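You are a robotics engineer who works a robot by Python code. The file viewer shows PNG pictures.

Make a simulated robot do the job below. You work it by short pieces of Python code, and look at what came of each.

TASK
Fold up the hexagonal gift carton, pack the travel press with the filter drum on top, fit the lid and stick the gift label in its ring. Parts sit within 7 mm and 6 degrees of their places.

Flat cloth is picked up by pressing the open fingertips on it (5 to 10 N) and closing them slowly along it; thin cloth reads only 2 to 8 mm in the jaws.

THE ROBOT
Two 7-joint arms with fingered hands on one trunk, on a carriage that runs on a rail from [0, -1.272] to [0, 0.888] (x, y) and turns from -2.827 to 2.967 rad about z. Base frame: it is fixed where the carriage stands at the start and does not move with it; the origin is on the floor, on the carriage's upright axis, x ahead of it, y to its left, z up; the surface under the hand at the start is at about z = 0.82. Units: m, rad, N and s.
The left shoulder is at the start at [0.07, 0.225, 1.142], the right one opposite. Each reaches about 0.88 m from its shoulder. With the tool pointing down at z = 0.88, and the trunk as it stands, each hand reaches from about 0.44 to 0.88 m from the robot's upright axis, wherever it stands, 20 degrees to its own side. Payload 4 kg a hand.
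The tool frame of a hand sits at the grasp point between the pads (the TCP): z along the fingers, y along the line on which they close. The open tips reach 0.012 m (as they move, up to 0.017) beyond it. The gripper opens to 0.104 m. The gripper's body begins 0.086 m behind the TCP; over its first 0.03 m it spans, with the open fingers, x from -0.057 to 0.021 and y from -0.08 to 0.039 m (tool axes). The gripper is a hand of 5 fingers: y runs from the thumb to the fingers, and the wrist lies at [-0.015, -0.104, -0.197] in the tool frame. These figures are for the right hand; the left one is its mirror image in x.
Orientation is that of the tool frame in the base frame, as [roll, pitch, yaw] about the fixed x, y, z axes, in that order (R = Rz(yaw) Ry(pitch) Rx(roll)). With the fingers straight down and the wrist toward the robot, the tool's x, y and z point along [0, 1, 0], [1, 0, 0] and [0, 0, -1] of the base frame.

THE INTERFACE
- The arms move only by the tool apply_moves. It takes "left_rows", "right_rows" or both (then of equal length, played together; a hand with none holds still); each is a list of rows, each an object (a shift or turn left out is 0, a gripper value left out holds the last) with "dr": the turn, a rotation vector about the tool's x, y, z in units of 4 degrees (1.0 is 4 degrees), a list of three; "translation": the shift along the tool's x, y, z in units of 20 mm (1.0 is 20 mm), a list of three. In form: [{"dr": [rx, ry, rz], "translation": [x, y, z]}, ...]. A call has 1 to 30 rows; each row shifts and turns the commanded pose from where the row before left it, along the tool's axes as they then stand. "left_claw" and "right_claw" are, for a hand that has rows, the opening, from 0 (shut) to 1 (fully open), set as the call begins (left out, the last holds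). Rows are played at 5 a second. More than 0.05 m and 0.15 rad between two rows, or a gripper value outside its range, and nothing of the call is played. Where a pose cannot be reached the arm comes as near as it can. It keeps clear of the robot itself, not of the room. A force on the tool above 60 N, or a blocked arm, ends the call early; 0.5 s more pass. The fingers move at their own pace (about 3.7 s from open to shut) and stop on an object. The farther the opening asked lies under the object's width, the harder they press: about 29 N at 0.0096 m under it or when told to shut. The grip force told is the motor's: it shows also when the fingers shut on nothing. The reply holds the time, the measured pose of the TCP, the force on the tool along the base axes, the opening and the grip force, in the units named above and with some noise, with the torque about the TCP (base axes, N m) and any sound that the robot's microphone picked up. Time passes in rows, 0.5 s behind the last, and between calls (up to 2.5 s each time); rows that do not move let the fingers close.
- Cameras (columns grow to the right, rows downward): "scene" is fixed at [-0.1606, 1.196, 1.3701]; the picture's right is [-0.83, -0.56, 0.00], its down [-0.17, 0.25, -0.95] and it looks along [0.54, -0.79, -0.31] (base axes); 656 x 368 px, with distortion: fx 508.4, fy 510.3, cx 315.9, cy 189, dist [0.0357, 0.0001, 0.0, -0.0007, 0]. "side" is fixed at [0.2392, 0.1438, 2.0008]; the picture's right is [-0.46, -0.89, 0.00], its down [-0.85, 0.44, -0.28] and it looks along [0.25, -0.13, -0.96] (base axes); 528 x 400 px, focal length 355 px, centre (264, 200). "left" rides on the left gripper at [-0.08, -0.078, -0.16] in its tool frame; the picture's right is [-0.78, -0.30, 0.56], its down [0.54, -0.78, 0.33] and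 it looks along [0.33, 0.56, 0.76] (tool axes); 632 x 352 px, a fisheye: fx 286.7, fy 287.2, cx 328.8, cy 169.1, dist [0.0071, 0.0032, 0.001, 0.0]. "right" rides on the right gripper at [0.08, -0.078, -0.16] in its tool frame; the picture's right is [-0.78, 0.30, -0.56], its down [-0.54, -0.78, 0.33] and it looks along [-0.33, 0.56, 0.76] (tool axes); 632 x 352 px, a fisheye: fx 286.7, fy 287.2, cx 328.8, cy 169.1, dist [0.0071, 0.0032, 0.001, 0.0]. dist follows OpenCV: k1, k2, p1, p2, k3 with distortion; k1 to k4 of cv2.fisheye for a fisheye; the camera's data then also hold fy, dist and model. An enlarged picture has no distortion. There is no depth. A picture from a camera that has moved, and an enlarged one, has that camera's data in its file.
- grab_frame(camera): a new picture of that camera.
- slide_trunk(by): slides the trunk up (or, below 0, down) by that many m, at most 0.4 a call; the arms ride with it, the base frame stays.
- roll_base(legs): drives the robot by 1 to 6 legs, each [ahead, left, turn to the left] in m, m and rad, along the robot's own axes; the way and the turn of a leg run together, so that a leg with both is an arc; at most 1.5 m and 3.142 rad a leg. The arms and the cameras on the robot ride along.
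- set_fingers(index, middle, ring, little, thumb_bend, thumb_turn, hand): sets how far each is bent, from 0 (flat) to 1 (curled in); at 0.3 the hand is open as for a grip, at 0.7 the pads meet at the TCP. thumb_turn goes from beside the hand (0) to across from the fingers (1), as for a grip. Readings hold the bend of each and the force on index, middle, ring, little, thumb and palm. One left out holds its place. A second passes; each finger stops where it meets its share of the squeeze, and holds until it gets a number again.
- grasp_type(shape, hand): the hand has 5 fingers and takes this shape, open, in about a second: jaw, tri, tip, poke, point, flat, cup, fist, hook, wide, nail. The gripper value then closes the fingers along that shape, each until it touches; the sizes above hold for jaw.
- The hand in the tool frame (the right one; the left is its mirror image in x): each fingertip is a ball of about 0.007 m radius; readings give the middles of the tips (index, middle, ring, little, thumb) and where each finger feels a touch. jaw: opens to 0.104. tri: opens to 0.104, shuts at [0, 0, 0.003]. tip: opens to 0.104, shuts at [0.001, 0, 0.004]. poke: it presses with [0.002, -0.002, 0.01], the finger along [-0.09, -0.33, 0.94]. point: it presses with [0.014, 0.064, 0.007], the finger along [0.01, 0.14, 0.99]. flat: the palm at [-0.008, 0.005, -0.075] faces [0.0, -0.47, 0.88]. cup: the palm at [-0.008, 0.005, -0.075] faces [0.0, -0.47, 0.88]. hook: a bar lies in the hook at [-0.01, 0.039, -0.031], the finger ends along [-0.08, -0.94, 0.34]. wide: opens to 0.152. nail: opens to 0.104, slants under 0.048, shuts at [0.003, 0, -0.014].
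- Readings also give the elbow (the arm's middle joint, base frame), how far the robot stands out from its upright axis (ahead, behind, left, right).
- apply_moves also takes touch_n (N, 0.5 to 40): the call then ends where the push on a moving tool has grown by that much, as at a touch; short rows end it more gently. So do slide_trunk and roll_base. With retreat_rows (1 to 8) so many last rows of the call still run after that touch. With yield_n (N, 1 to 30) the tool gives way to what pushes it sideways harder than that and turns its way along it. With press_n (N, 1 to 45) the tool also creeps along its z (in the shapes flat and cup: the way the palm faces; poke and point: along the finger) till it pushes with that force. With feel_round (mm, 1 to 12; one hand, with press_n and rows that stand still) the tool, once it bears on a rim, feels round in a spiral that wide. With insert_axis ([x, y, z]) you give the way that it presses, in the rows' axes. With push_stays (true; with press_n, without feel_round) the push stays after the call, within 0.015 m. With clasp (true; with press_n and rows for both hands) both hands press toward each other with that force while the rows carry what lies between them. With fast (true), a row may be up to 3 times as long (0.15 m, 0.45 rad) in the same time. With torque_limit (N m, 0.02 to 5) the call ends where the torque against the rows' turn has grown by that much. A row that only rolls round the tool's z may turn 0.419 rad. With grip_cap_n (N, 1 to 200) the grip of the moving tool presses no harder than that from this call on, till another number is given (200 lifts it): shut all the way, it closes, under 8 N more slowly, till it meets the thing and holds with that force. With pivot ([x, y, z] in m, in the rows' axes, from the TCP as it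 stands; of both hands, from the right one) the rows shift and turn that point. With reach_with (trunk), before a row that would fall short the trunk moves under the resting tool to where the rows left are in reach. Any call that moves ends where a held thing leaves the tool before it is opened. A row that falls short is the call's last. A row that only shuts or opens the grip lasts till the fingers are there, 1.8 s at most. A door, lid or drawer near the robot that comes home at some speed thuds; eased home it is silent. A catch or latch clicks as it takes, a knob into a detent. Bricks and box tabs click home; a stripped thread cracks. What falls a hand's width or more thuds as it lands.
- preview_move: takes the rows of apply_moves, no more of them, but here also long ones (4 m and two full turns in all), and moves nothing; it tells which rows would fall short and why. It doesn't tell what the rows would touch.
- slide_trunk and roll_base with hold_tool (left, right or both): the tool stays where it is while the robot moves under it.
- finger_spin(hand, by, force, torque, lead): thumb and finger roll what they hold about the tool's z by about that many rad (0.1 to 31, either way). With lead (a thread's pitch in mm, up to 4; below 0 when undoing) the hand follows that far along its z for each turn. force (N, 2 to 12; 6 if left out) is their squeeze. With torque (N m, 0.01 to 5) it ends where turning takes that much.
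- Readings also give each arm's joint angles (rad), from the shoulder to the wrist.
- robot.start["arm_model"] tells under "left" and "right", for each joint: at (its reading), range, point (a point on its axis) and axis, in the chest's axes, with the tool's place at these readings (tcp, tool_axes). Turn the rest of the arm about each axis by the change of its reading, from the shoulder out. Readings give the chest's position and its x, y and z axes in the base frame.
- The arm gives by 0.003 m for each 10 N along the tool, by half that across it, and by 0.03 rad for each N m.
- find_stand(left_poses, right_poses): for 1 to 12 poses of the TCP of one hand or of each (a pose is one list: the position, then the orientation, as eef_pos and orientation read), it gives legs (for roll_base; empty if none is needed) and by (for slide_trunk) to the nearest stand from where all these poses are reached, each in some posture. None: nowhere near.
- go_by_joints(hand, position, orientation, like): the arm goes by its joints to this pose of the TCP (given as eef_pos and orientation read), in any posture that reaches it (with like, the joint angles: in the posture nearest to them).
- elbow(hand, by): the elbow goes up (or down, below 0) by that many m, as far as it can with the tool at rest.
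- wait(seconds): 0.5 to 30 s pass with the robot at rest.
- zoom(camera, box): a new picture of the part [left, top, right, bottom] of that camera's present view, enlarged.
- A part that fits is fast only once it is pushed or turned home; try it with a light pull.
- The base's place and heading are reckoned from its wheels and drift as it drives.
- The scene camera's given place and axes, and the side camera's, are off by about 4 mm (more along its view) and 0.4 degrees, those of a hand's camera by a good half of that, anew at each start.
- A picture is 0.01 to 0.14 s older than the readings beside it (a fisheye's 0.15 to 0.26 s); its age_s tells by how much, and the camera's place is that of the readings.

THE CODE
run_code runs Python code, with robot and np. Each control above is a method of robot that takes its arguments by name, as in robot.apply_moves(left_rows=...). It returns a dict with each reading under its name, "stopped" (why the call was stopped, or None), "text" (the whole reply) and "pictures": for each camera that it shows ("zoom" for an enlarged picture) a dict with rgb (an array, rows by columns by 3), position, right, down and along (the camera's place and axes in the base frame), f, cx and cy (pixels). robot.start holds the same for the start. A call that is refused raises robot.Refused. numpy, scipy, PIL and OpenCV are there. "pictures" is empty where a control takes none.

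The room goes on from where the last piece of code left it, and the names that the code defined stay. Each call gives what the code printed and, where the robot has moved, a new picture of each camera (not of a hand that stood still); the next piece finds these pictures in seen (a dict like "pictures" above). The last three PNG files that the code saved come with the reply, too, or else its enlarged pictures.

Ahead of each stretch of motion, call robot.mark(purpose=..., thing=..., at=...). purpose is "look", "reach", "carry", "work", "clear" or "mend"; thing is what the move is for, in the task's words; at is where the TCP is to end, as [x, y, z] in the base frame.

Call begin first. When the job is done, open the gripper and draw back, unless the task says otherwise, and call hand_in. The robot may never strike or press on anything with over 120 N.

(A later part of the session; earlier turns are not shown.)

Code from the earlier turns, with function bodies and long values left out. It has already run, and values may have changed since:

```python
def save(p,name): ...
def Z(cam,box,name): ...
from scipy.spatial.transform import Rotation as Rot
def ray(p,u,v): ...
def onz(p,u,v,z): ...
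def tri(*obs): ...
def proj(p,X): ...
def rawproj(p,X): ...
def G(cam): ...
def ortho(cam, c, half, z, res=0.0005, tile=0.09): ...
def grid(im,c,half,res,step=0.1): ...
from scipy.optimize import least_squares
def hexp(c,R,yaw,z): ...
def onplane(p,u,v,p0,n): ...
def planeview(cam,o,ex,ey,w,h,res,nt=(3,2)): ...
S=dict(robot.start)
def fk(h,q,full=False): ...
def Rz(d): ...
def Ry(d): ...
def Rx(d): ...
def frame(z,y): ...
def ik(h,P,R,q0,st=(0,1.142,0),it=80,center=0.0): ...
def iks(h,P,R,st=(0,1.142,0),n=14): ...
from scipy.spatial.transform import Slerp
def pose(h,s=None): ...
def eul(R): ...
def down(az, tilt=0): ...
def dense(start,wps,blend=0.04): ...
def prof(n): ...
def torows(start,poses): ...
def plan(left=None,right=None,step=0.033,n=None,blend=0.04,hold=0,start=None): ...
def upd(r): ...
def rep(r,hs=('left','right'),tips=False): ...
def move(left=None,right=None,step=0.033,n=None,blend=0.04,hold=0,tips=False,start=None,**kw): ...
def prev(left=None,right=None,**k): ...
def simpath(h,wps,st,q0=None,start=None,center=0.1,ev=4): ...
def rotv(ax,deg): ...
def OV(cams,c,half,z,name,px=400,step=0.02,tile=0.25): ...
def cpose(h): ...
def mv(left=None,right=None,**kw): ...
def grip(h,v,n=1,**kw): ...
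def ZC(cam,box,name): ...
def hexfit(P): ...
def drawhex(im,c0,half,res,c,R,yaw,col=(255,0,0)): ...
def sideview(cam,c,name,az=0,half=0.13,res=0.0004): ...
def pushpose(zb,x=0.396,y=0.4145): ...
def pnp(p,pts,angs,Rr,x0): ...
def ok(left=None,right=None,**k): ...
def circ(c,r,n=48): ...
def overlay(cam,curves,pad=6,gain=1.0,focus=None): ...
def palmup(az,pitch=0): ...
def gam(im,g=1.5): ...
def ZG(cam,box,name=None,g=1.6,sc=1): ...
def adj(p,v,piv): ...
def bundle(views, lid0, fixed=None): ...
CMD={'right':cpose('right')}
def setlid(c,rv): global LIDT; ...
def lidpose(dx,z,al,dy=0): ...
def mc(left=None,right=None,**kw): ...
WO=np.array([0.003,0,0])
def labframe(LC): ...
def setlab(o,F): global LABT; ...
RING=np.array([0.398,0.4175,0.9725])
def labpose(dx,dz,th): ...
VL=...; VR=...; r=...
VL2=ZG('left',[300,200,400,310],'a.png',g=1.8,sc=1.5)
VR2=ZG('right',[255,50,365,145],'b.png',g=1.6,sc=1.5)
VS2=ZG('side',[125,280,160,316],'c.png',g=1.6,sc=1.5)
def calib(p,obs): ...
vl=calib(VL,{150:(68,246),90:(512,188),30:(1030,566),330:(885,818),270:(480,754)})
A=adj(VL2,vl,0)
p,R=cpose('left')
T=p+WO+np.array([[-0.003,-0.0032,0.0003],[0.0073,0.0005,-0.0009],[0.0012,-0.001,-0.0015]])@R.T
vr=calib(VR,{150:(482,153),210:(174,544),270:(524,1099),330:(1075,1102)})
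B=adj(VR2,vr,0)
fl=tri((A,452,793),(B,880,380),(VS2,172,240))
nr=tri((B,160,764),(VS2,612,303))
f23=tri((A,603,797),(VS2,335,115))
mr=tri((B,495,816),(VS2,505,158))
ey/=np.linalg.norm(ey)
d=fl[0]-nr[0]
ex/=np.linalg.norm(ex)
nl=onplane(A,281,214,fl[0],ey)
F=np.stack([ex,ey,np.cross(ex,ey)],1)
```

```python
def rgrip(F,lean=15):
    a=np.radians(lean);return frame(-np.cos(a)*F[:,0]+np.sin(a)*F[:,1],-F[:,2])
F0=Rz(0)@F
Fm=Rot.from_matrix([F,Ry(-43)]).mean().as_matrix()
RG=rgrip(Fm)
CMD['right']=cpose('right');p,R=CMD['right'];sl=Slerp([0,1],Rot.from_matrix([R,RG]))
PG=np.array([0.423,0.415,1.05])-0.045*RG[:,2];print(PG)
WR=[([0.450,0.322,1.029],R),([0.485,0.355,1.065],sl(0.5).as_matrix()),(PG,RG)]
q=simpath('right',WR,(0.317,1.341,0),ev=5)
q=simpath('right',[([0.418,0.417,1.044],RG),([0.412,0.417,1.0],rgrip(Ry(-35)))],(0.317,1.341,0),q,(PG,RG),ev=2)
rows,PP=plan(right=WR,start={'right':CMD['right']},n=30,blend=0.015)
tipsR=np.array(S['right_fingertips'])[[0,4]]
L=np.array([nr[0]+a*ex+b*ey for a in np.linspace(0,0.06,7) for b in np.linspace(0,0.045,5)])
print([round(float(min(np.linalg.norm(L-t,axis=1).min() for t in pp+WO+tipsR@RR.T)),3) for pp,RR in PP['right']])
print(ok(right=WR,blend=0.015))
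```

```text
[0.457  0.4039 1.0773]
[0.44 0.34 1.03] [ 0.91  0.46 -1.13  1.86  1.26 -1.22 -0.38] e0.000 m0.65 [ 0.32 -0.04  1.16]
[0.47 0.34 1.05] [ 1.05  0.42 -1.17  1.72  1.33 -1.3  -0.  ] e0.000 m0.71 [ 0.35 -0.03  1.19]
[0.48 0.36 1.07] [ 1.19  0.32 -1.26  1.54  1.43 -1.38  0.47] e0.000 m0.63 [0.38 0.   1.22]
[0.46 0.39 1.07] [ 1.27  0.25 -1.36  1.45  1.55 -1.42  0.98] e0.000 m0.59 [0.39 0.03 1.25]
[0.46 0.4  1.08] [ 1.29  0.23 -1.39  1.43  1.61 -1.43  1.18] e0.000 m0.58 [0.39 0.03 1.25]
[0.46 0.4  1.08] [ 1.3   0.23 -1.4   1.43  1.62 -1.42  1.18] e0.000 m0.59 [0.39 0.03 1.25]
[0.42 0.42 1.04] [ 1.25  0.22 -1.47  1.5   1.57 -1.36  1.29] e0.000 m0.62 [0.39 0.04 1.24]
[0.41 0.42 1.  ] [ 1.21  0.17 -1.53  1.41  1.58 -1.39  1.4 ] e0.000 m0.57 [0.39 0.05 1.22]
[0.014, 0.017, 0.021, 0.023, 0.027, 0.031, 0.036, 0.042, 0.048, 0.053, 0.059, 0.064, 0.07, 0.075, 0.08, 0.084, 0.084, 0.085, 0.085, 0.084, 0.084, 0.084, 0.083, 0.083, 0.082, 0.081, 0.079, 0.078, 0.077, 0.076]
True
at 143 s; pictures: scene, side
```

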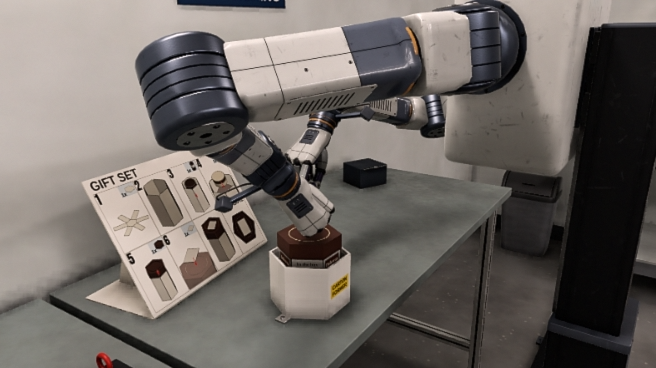

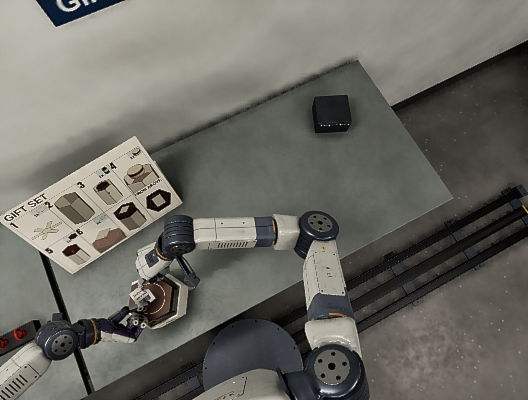

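```python
robot.mark(purpose='mend',thing='gift label',at=[0.418,0.417,1.044])
r=mc(right=WR,blend=0.015)
r=upd(robot.grasp_type(shape='tip',hand='right'));rep(r,tips=True)
VL2=ZG('left',[295,105,470,310],'a.png',g=1.6,sc=2);VR2=ZG('right',[240,150,400,310],'b.png',g=1.4,sc=2);VS2=ZG('side',[125,280,165,318],'c.png',g=1.4,sc=1.5)
```

```text
t 147.5 stopped: None chest [0.0001, 0.3171, 1.3412]
  >> left_touch: [[0.0003, -0.0019, -0.002], -, -, -, [0.0017, 0.0, -0.0008]]
  >> right joints allow a turn about the tool's z of: [1.396, -2.094]
right [0.4573, 0.4051, 1.0774] [-2.263, -0.321, 1.51] F [0.8, 0.4, 0.3] T [0.01, 0.04, 0.01] open 0.0961 grip 0.1 [0.1, 0.0, 0.0, 0.0, 0.0, 0.0]
    q [1.086, 0.141, -1.089, 1.408, 1.36, -1.656, 1.143] elbow [0.3705, 0.0588, 1.1899]
   err right [0.0003 0.0012 0.0001] [ 0.1  0.  -0. ]
t 148.4 stopped: None chest [0.0001, 0.3173, 1.3412]
  >> left_touch: [[0.001, -0.0022, -0.0013], -, -, -, [0.0025, 0.0004, -0.0017]]
left [0.3811, 0.4206, 1.0105] [-2.04, -0.642, -2.472] F [-0.7, 0.8, 0.0] T [0.01, 0.0, 0.01] open 0.0017 grip 14.7 [13.4, 0.1, 0.0, 0.0, 12.2, 0.0]
    q [1.415, 1.108, -2.002, 2.133, 1.962, -0.635, 3.007] elbow [0.2389, 0.8349, 1.3091]
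     tip [0.73, 1.0, 1.0, 1.0, 0.69, 1.0] [[-0.003, -0.0032, 0.0003], [0.0086, -0.0024, -0.0588], [0.0247, -0.0032, -0.0651], [0.0367, -0.0064, -0.0711], [0.0073, 0.0005, -0.0009]]
right [0.4571, 0.4053, 1.077] [-2.264, -0.321, 1.511] F [-0.1, -0.3, 0.0] T [0.0, 0.02, 0.01] open 0.0987 grip 0.0 [0.0, 0.0, 0.0, 0.0, 0.0, 0.0]
    q [1.086, 0.141, -1.089, 1.41, 1.358, -1.655, 1.143] elbow [0.3705, 0.0588, 1.1899]
     tip [0.3, 0.94, 0.96, 0.97, 0.34, 0.97] [[0.0016, 0.0582, 0.0027], [-0.0095, -0.005, -0.0478], [-0.0251, -0.0085, -0.0562], [-0.0367, -0.0092, -0.063], [0.0007, -0.0561, 0.003]]
at 148 s; pictures: scene, right, side, a.png, b.png, c.png
```

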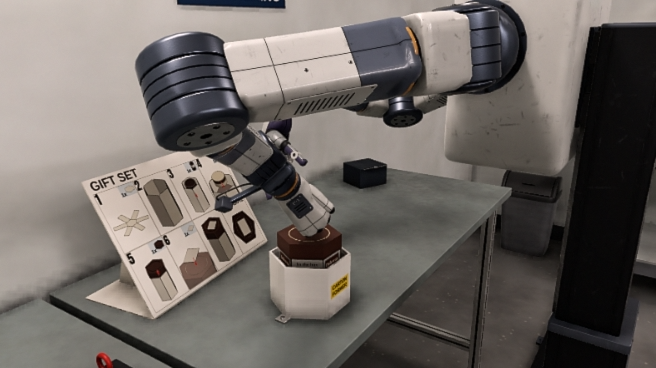

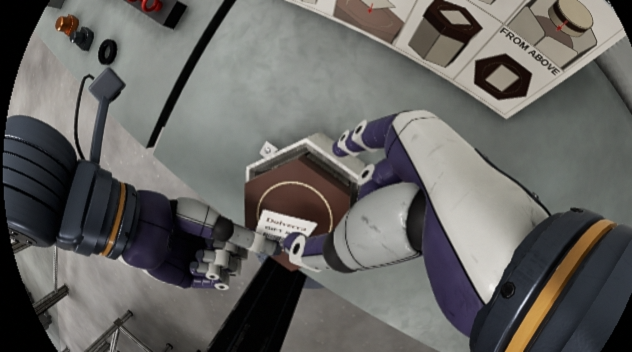

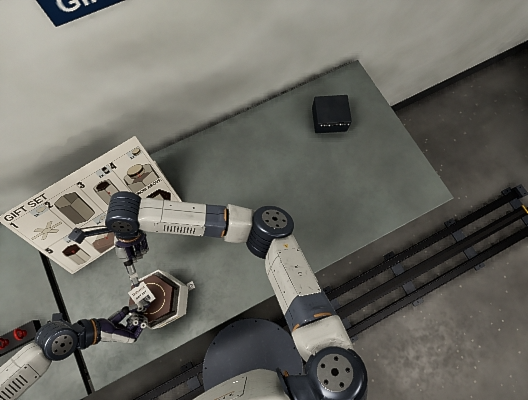

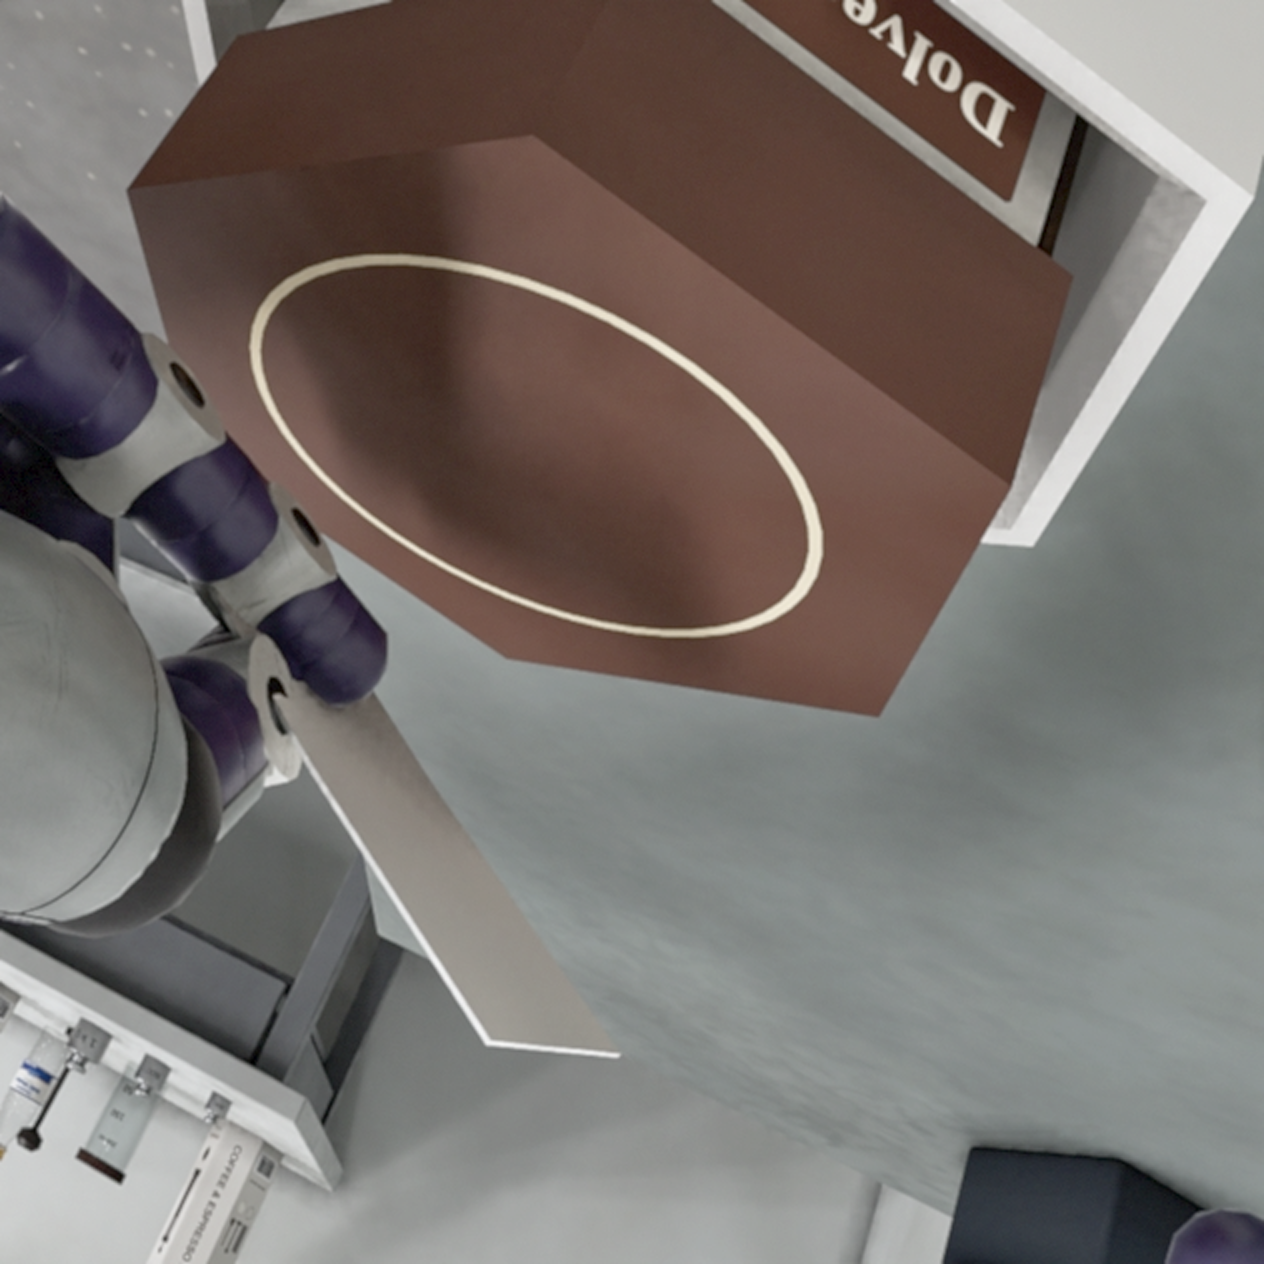

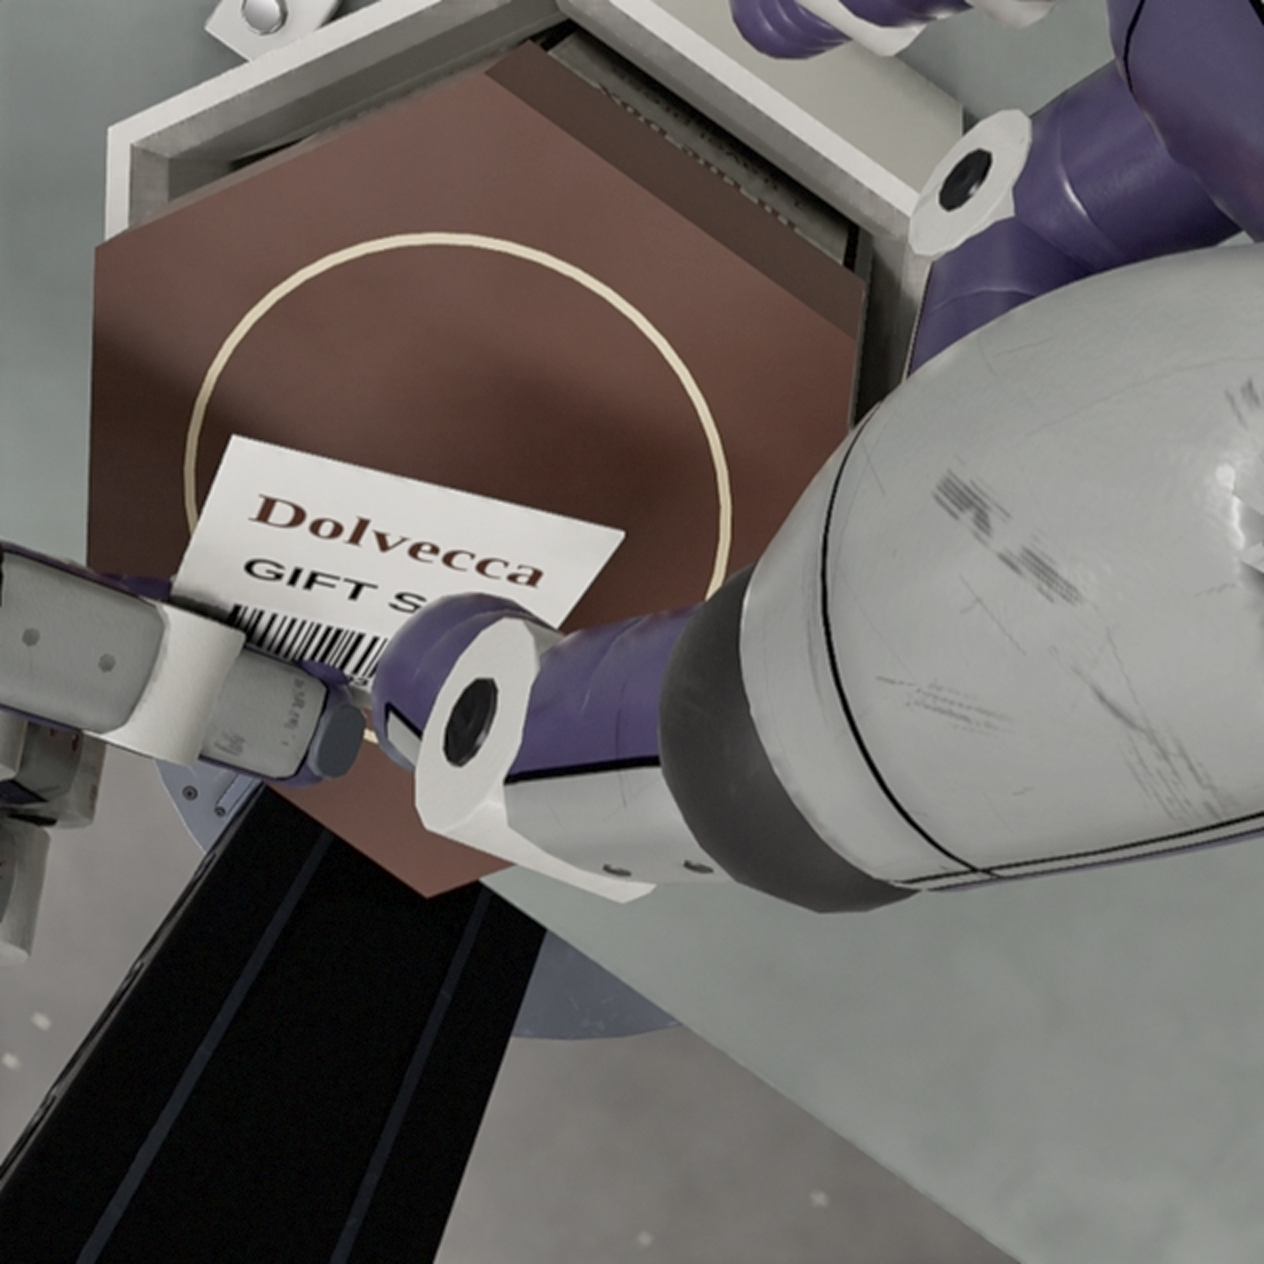

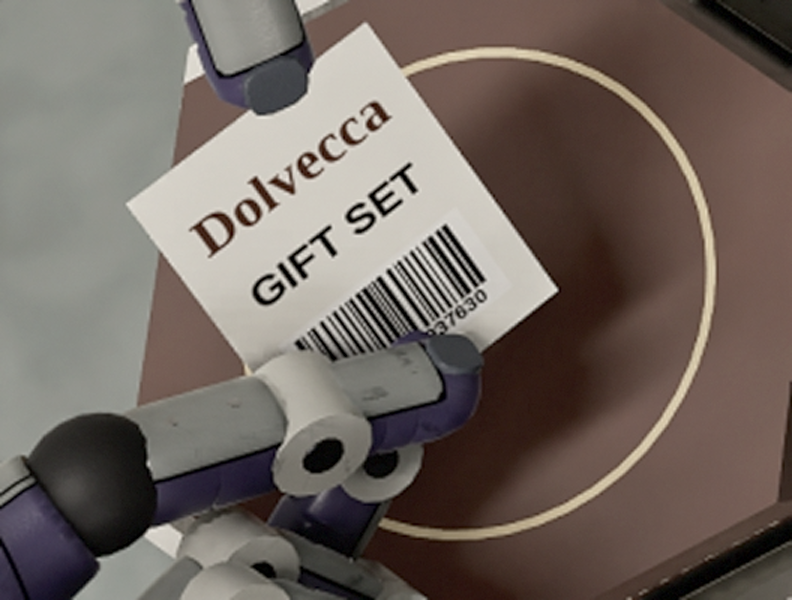

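```python
vl=calib(VL2,{150:(127,189),90:(533,134),30:(1009,484),330:(879,717),270:(507,658)})
vr=calib(VR2,{30:(484,72),90:(95,246),210:(428,898),330:(857,340)})
A=adj(VL2,vl,0);B=adj(VR2,vr,0)
fl=tri((A,486,1044),(B,232,435),(VS2,125,203));fr=tri((A,620,1055),(B,626,534),(VS2,367,21));print(fl,fr)
fl,fr=fl[0],fr[0];ey=(fl-fr)/np.linalg.norm(fl-fr);print(np.linalg.norm(fl-fr))
def fitlab(obs,o0,R0):
    M={'fl':[0,0.0228,0],'fr':[0,-0.0228,0],'nr':[-0.06,-0.0228,0],'nl':[-0.06,0.0228,0]}
    def f(v): return np.concatenate([proj(p,v[:3]+Rot.from_rotvec(v[3:]).apply(R0@np.array(M[k])))[0]-uv for p,k,uv in obs])
    s=least_squares(f,np.r_[o0,0,0,0],x_scale=0.001);Rr=Rot.from_rotvec(s.x[3:]).as_matrix()@R0
    print('label far centre',s.x[:3],'near centre',s.x[:3]-0.06*Rr[:,0],'yaw,pitch,roll',Rot.from_matrix(Rr).as_euler('ZYX',degrees=True),'res',s.fun.round(0));return s.x[:3],Rr
o,F=fitlab([(A,'fl',(486,1044)),(A,'fr',(620,1055)),(A,'nl',(276,696)),(B,'fl',(232,435)),(B,'fr',(626,534)),(VS2,'fl',(125,203)),(VS2,'fr',(367,21)),(VS2,'nr',(559,290))],(fl+fr)/2,F)
p,R=CMD['right'];tp=p+np.array(S['right_fingertips'])@R.T;print('cmd',p,cpose('right')[0]);print(tp[[0,4]])
print('thumb seen',tri((VS2,263,55),(B,468,688)),'index seen',tri((A,1222,1268),(B,790,0)))
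```

```text
calib [ 0.0061  0.0033  0.0018 -0.0014  0.002   0.0023] 1.2
calib [-0.     -0.0021 -0.0039 -0.0011 -0.0008 -0.001 ] 0.8
(array([0.4258, 0.4431, 1.0491]), [0.0002, 0.0002, 0.0]) (array([0.4374, 0.4006, 1.0354]), [0.0001, 0.0001, 0.0001])
0.04617024106089578
label far centre [0.4334 0.4211 1.0437] near centre [0.3825 0.4146 1.0125] yaw,pitch,roll [  7.2664 -31.2607  18.0937] res [ 11.  14.  11.  28. -72. -76.  11.   1.  14.  -4.   1. -10.  -7. -15.   8. -20.]
cmd [0.457  0.4039 1.0773] [0.4573 0.4047 1.0774]
[[0.493  0.4179 1.0337]
 [0.4182 0.394  1.1167]]
thumb seen (array([0.4319, 0.4076, 1.0742]), [0.0005, 0.0005]) index seen (array([0.4973, 0.4209, 1.0322]), [0.001, 0.001])
at 148 s; pictures: scene, side
```

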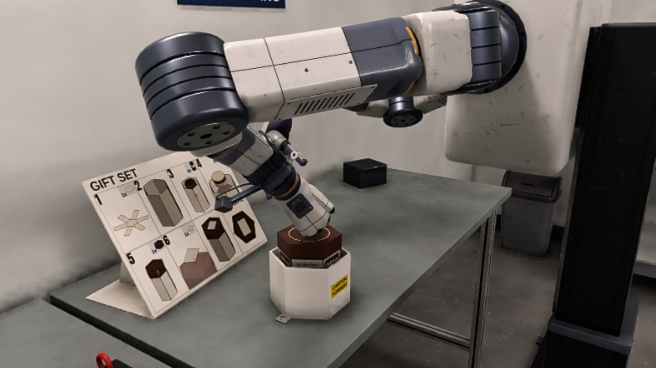

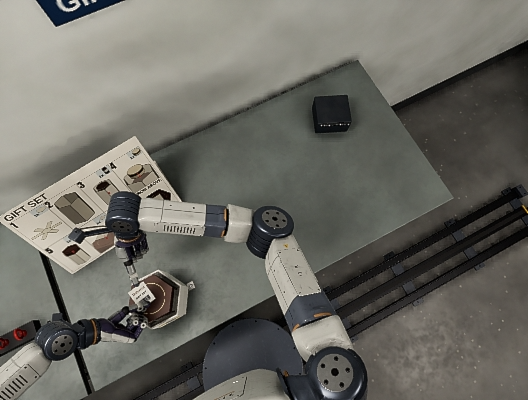

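```python
o,F=fitlab([(A,'fl',(486,1044)),(A,'fr',(620,1055)),(B,'fl',(232,435)),(B,'fr',(626,534)),(VS2,'fl',(125,203)),(VS2,'fr',(367,21)),(VS2,'nr',(559,290))],o,F)
WOR=np.array([0.0035,0.001,-0.0005])
RG=rgrip(F,15);PG=o-0.009*F[:,0]-0.003*RG[:,2]-WOR
WR=[(PG-0.03*RG[:,2],RG),(PG,RG)];print(PG)
if ok(right=WR,n=12):
    r=mc(right=WR,n=12,blend=0.01,right_claw=0.2,tips=True)
    VL2=ZG('left',[295,105,470,310],'a.png',g=1.6,sc=1.5);VR2=ZG('right',[240,130,420,310],'b.png',g=1.4,sc=1.5);VS2=ZG('side',[125,275,170,318],'c.png',g=1.4,sc=1.5)
```

```text
label far centre [0.4316 0.4219 1.0423] near centre [0.3809 0.4179 1.0105] yaw,pitch,roll [  4.5157 -31.9571  20.3009] res [ 2. -1. -1.  1.  1.  3. -1. -1.  1. -1. -3.  0. -1.  1.]
[0.4232 0.4198 1.0393]
t 151.2 stopped: None chest [-0.0, 0.3173, 1.3412]
  >> left_touch: [[0.0009, -0.0014, -0.0013], -, -, -, [0.0017, -0.0006, -0.0018]]
  >> right joints allow a turn about the tool's z of: [1.222, -1.745]
right [0.4238, 0.4201, 1.0401] [-2.069, -0.435, 1.603] F [0.5, 0.5, -1.0] T [0.01, 0.0, -0.04] open 0.021 grip 0.0 [0.1, 0.0, 0.0, 0.0, 0.0, 0.0]
    q [0.983, 0.077, -1.079, 1.264, 1.468, -1.651, 0.915] elbow [0.3549, 0.0798, 1.1599]
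     tip [0.62, 0.93, 0.95, 0.96, 0.63, 1.0] [[0.0, 0.0171, 0.0038], [-0.0091, -0.0037, -0.0461], [-0.0246, -0.0071, -0.0548], [-0.0363, -0.0087, -0.062], [0.0002, -0.0181, 0.0024]]
   err right [0.0006 0.0003 0.0008] [0.  0.1 0. ]
at 151 s; pictures: scene, right, side, a.png, b.png, c.png
```

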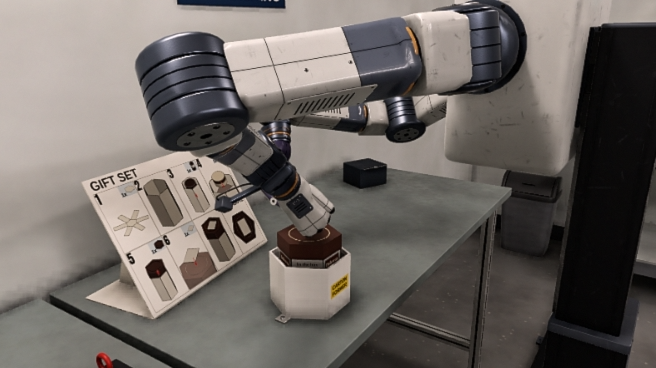

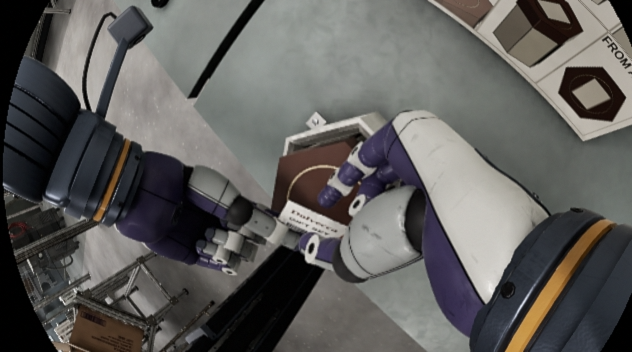

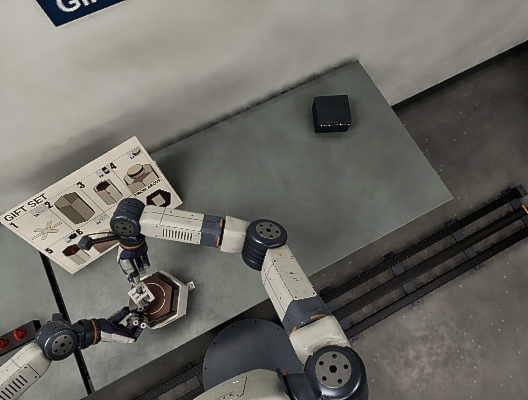

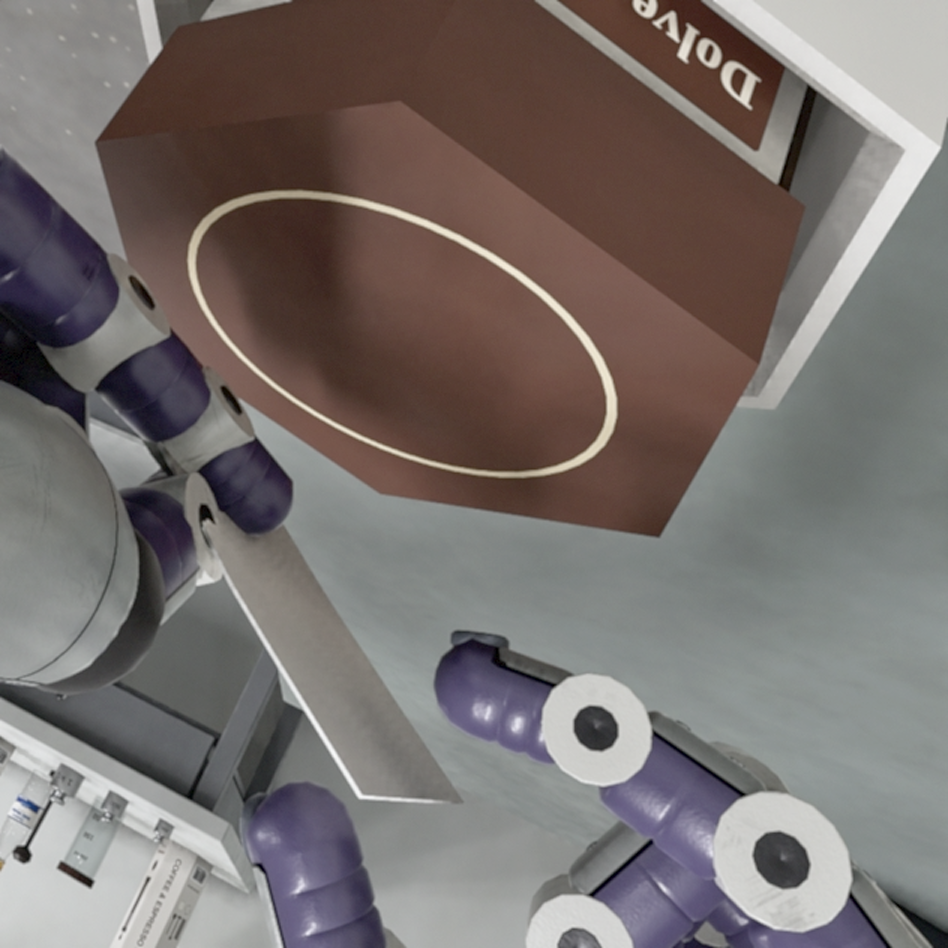

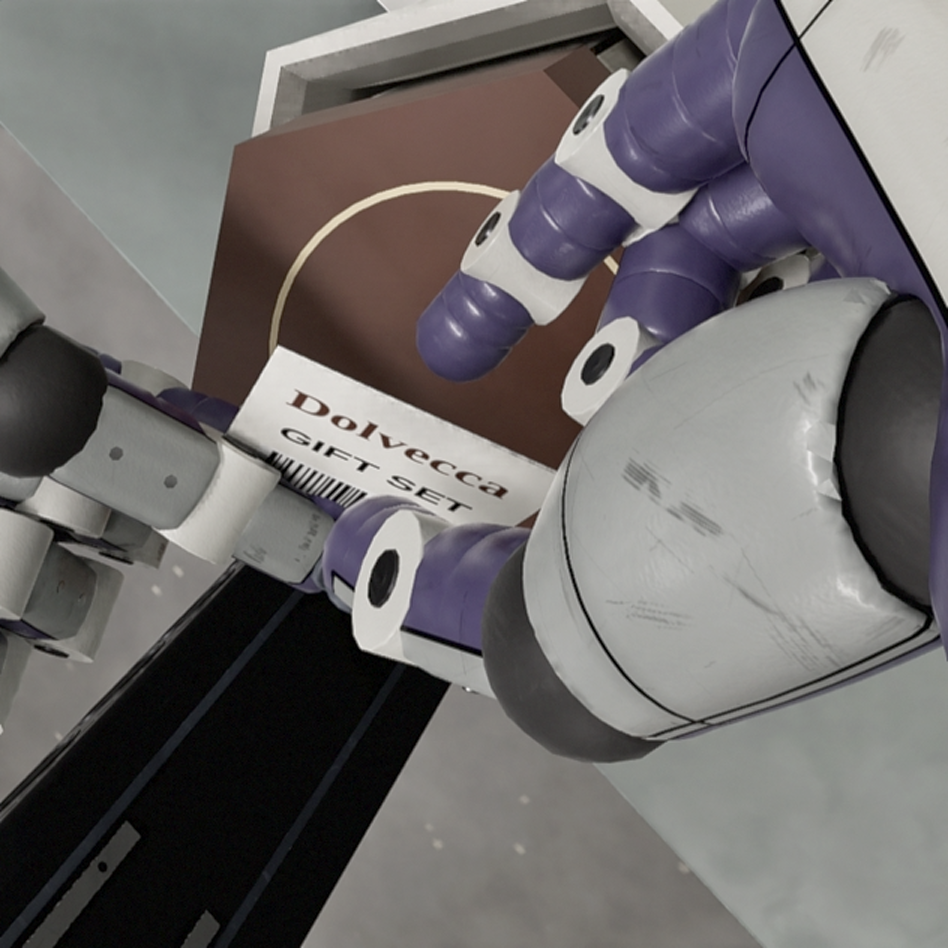

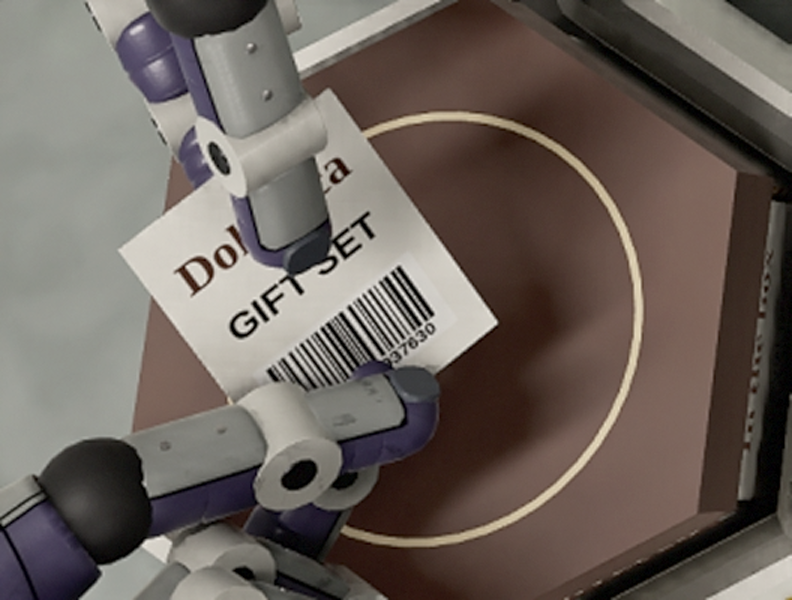

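```python
r=grip('right',0.0,grip_cap_n=5)
VL2=ZG('left',[295,105,470,310],'a.png',g=1.6,sc=1.5);VS2=ZG('side',[125,275,170,318],'c.png',g=1.4,sc=1.5)
```

```text
t 152.3 stopped: None chest [0.0001, 0.3173, 1.3412]
  >> left_mean force: [0.27, 0.18, -0.09]
  >> left_touch: [[0.0008, -0.0018, -0.003], -, -, -, [0.0017, -0.0002, -0.0023]]
  >> right_mean force: [-0.09, 0.03, 0.05]
  >> right_touch: [[0.0011, 0.0001, 0.004], -, -, -, [0.0004, 0.0004, 0.0026]]
  >> right joints allow a turn about the tool's z of: [1.222, -1.745]
right [0.4237, 0.4202, 1.04] [-2.069, -0.435, 1.603] F [0.1, -0.3, -0.4] T [0.02, 0.01, -0.02] open 0.0003 grip 4.8 [1.6, 0.0, 0.0, 0.0, 4.7, 0.0]
    q [0.981, 0.077, -1.079, 1.264, 1.468, -1.651, 0.915] elbow [0.3549, 0.0798, 1.1599]
     tip [0.69, 0.94, 0.97, 0.98, 0.7, 1.0] [[0.0001, 0.0052, 0.004], [-0.0097, -0.004, -0.05], [-0.025, -0.0074, -0.0587], [-0.036, -0.008, -0.0638], [-0.0005, -0.0058, 0.0027]]
at 152 s; pictures: scene, right, side, a.png, c.png
```

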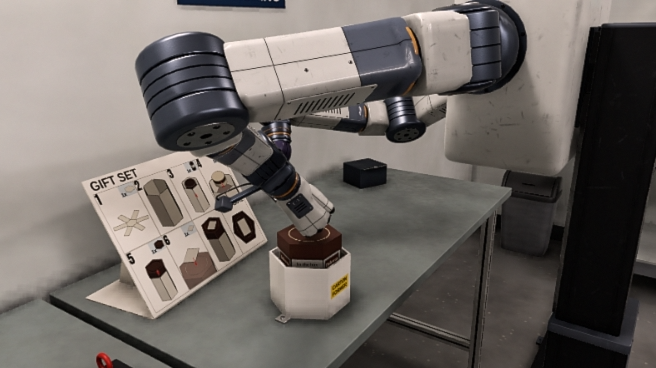

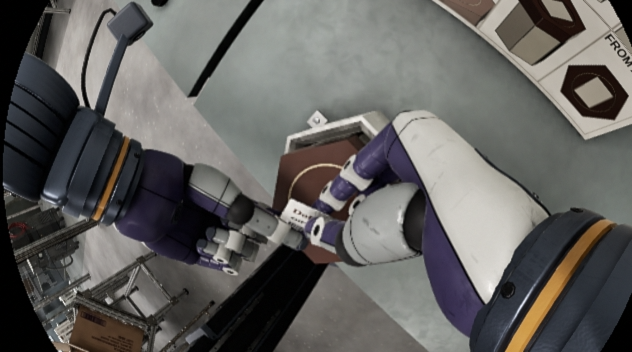

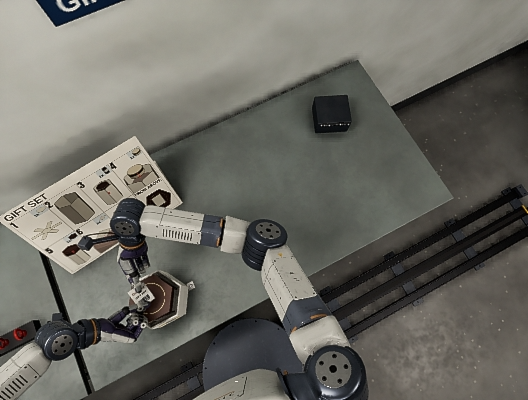

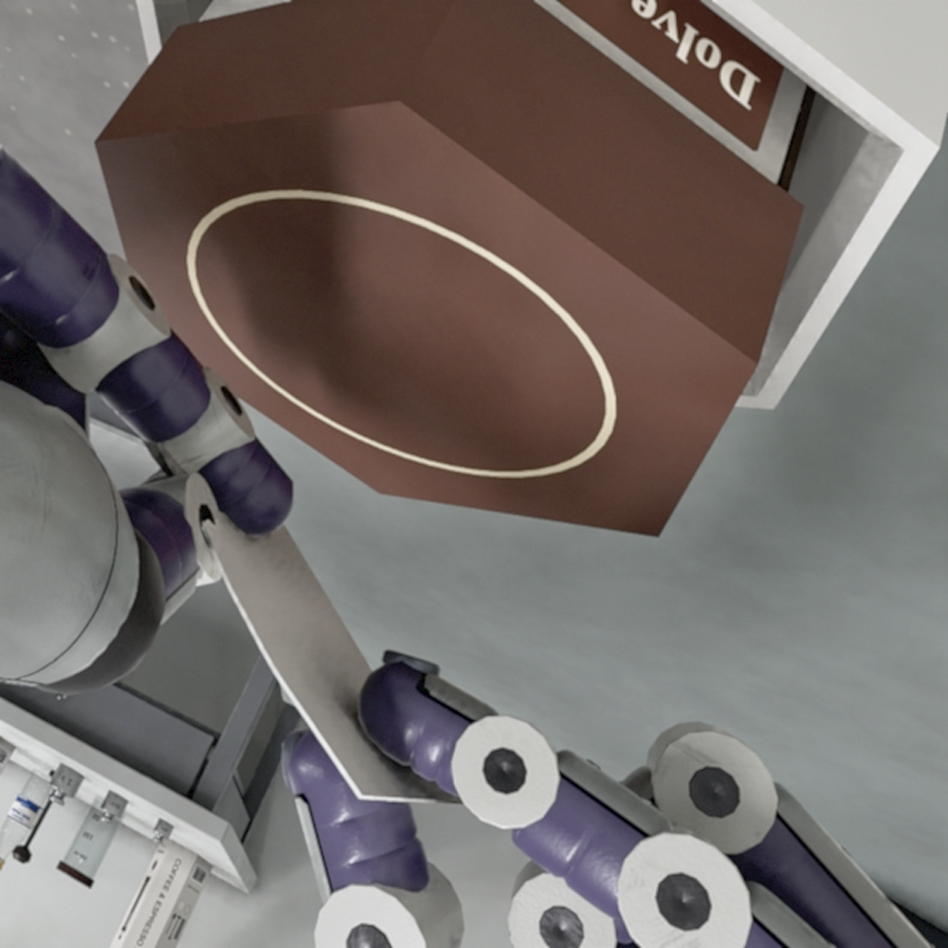

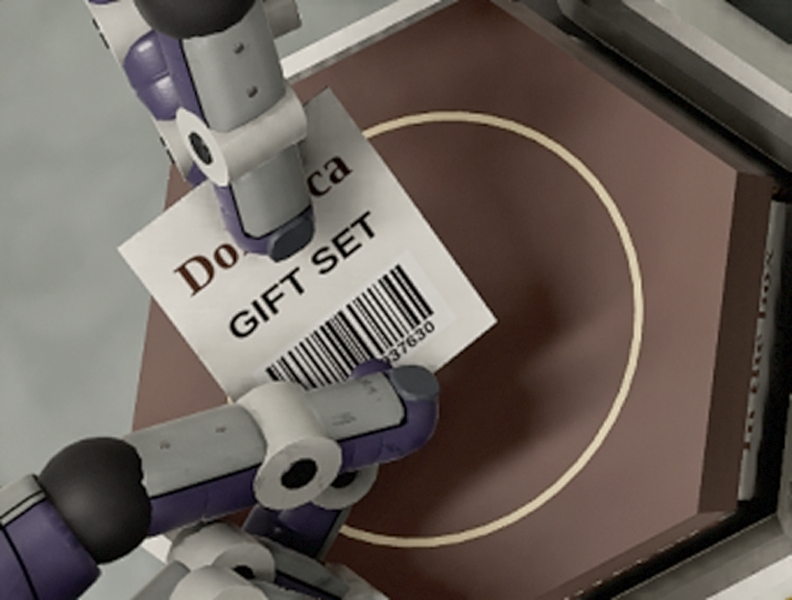

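```python
robot.mark(purpose='mend',thing='gift label',at=[0.342,0.442,1.027])
r=grip('left',0.08);rep(r,['right'],True)
p,R=CMD['left']
WL=[(p+[-0.02,0.003,0.002],R),([0.342,0.442,1.027],Ry(-12)@R)]
if max(S['left_finger forces'])<1.5 and ok(left=WL,n=6):
    r=mc(left=WL,n=6,blend=0.008,tips=True);rep(r,['right'],True)
VL2=ZG('left',[320,95,510,290],'a.png',g=1.6,sc=2);VR2=ZG('right',[240,130,400,290],'b.png',g=1.4,sc=1.5);VS2=ZG('side',[125,275,170,318],'c.png',g=1.4,sc=1.5)
```

```text
t 153.7 stopped: None chest [0.0001, 0.3173, 1.3412]
  >> left_mean force: [2.31, -0.36, 2.48]
  >> left_touch: [[0.0039, 0.0057, 0.0033], -, -, -, [-0.0064, -0.0142, 0.0012]]
  >> right_mean force: [-2.25, 0.14, 0.11]
  >> right_touch: [[0.0009, 0.001, 0.0044], -, -, -, [-0.0001, 0.0009, 0.0014]]
  >> left joints allow a turn about the tool's z of: [0.175, -1.047]
left [0.3837, 0.422, 1.0117] [-2.034, -0.637, -2.476] F [2.0, -0.5, 3.2] T [0.05, -0.03, -0.02] open 0.0094 grip 4.8 [0.6, 0.0, 0.0, 0.1, 3.2, 0.0]
    q [1.419, 1.108, -2.0, 2.133, 1.962, -0.635, 3.009] elbow [0.2389, 0.8349, 1.3091]
     tip [0.69, 0.93, 0.95, 0.97, 0.67, 1.0] [[-0.001, 0.0098, 0.0028], [0.009, -0.0042, -0.0477], [0.0242, -0.0073, -0.0559], [0.0363, -0.0078, -0.0625], [0.0002, -0.0135, 0.003]]
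t 153.7 stopped: None chest [0.0001, 0.3173, 1.3412]
  >> left_mean force: [2.31, -0.36, 2.48]
  >> left_touch: [[0.0039, 0.0057, 0.0033], -, -, -, [-0.0064, -0.0142, 0.0012]]
  >> right_mean force: [-2.25, 0.14, 0.11]
  >> right_touch: [[0.0009, 0.001, 0.0044], -, -, -, [-0.0001, 0.0009, 0.0014]]
  >> left joints allow a turn about the tool's z of: [0.175, -1.047]
right [0.4214, 0.4217, 1.0372] [-2.069, -0.435, 1.603] F [-2.8, 0.6, 0.5] T [0.0, 0.03, -0.02] open 0.0003 grip 5.4 [4.2, 0.0, 0.0, 0.1, 3.2, 0.0]
    q [0.977, 0.079, -1.08, 1.269, 1.466, -1.649, 0.916] elbow [0.3545, 0.077, 1.1576]
     tip [0.68, 1.0, 1.0, 1.0, 0.7, 1.0] [[0.0019, 0.0061, 0.0045], [-0.0087, -0.0014, -0.0572], [-0.0252, -0.0049, -0.0644], [-0.0358, -0.0057, -0.0693], [-0.0005, -0.0058, 0.0027]]
at 154 s; pictures: scene, left, side, a.png, b.png, c.png
```

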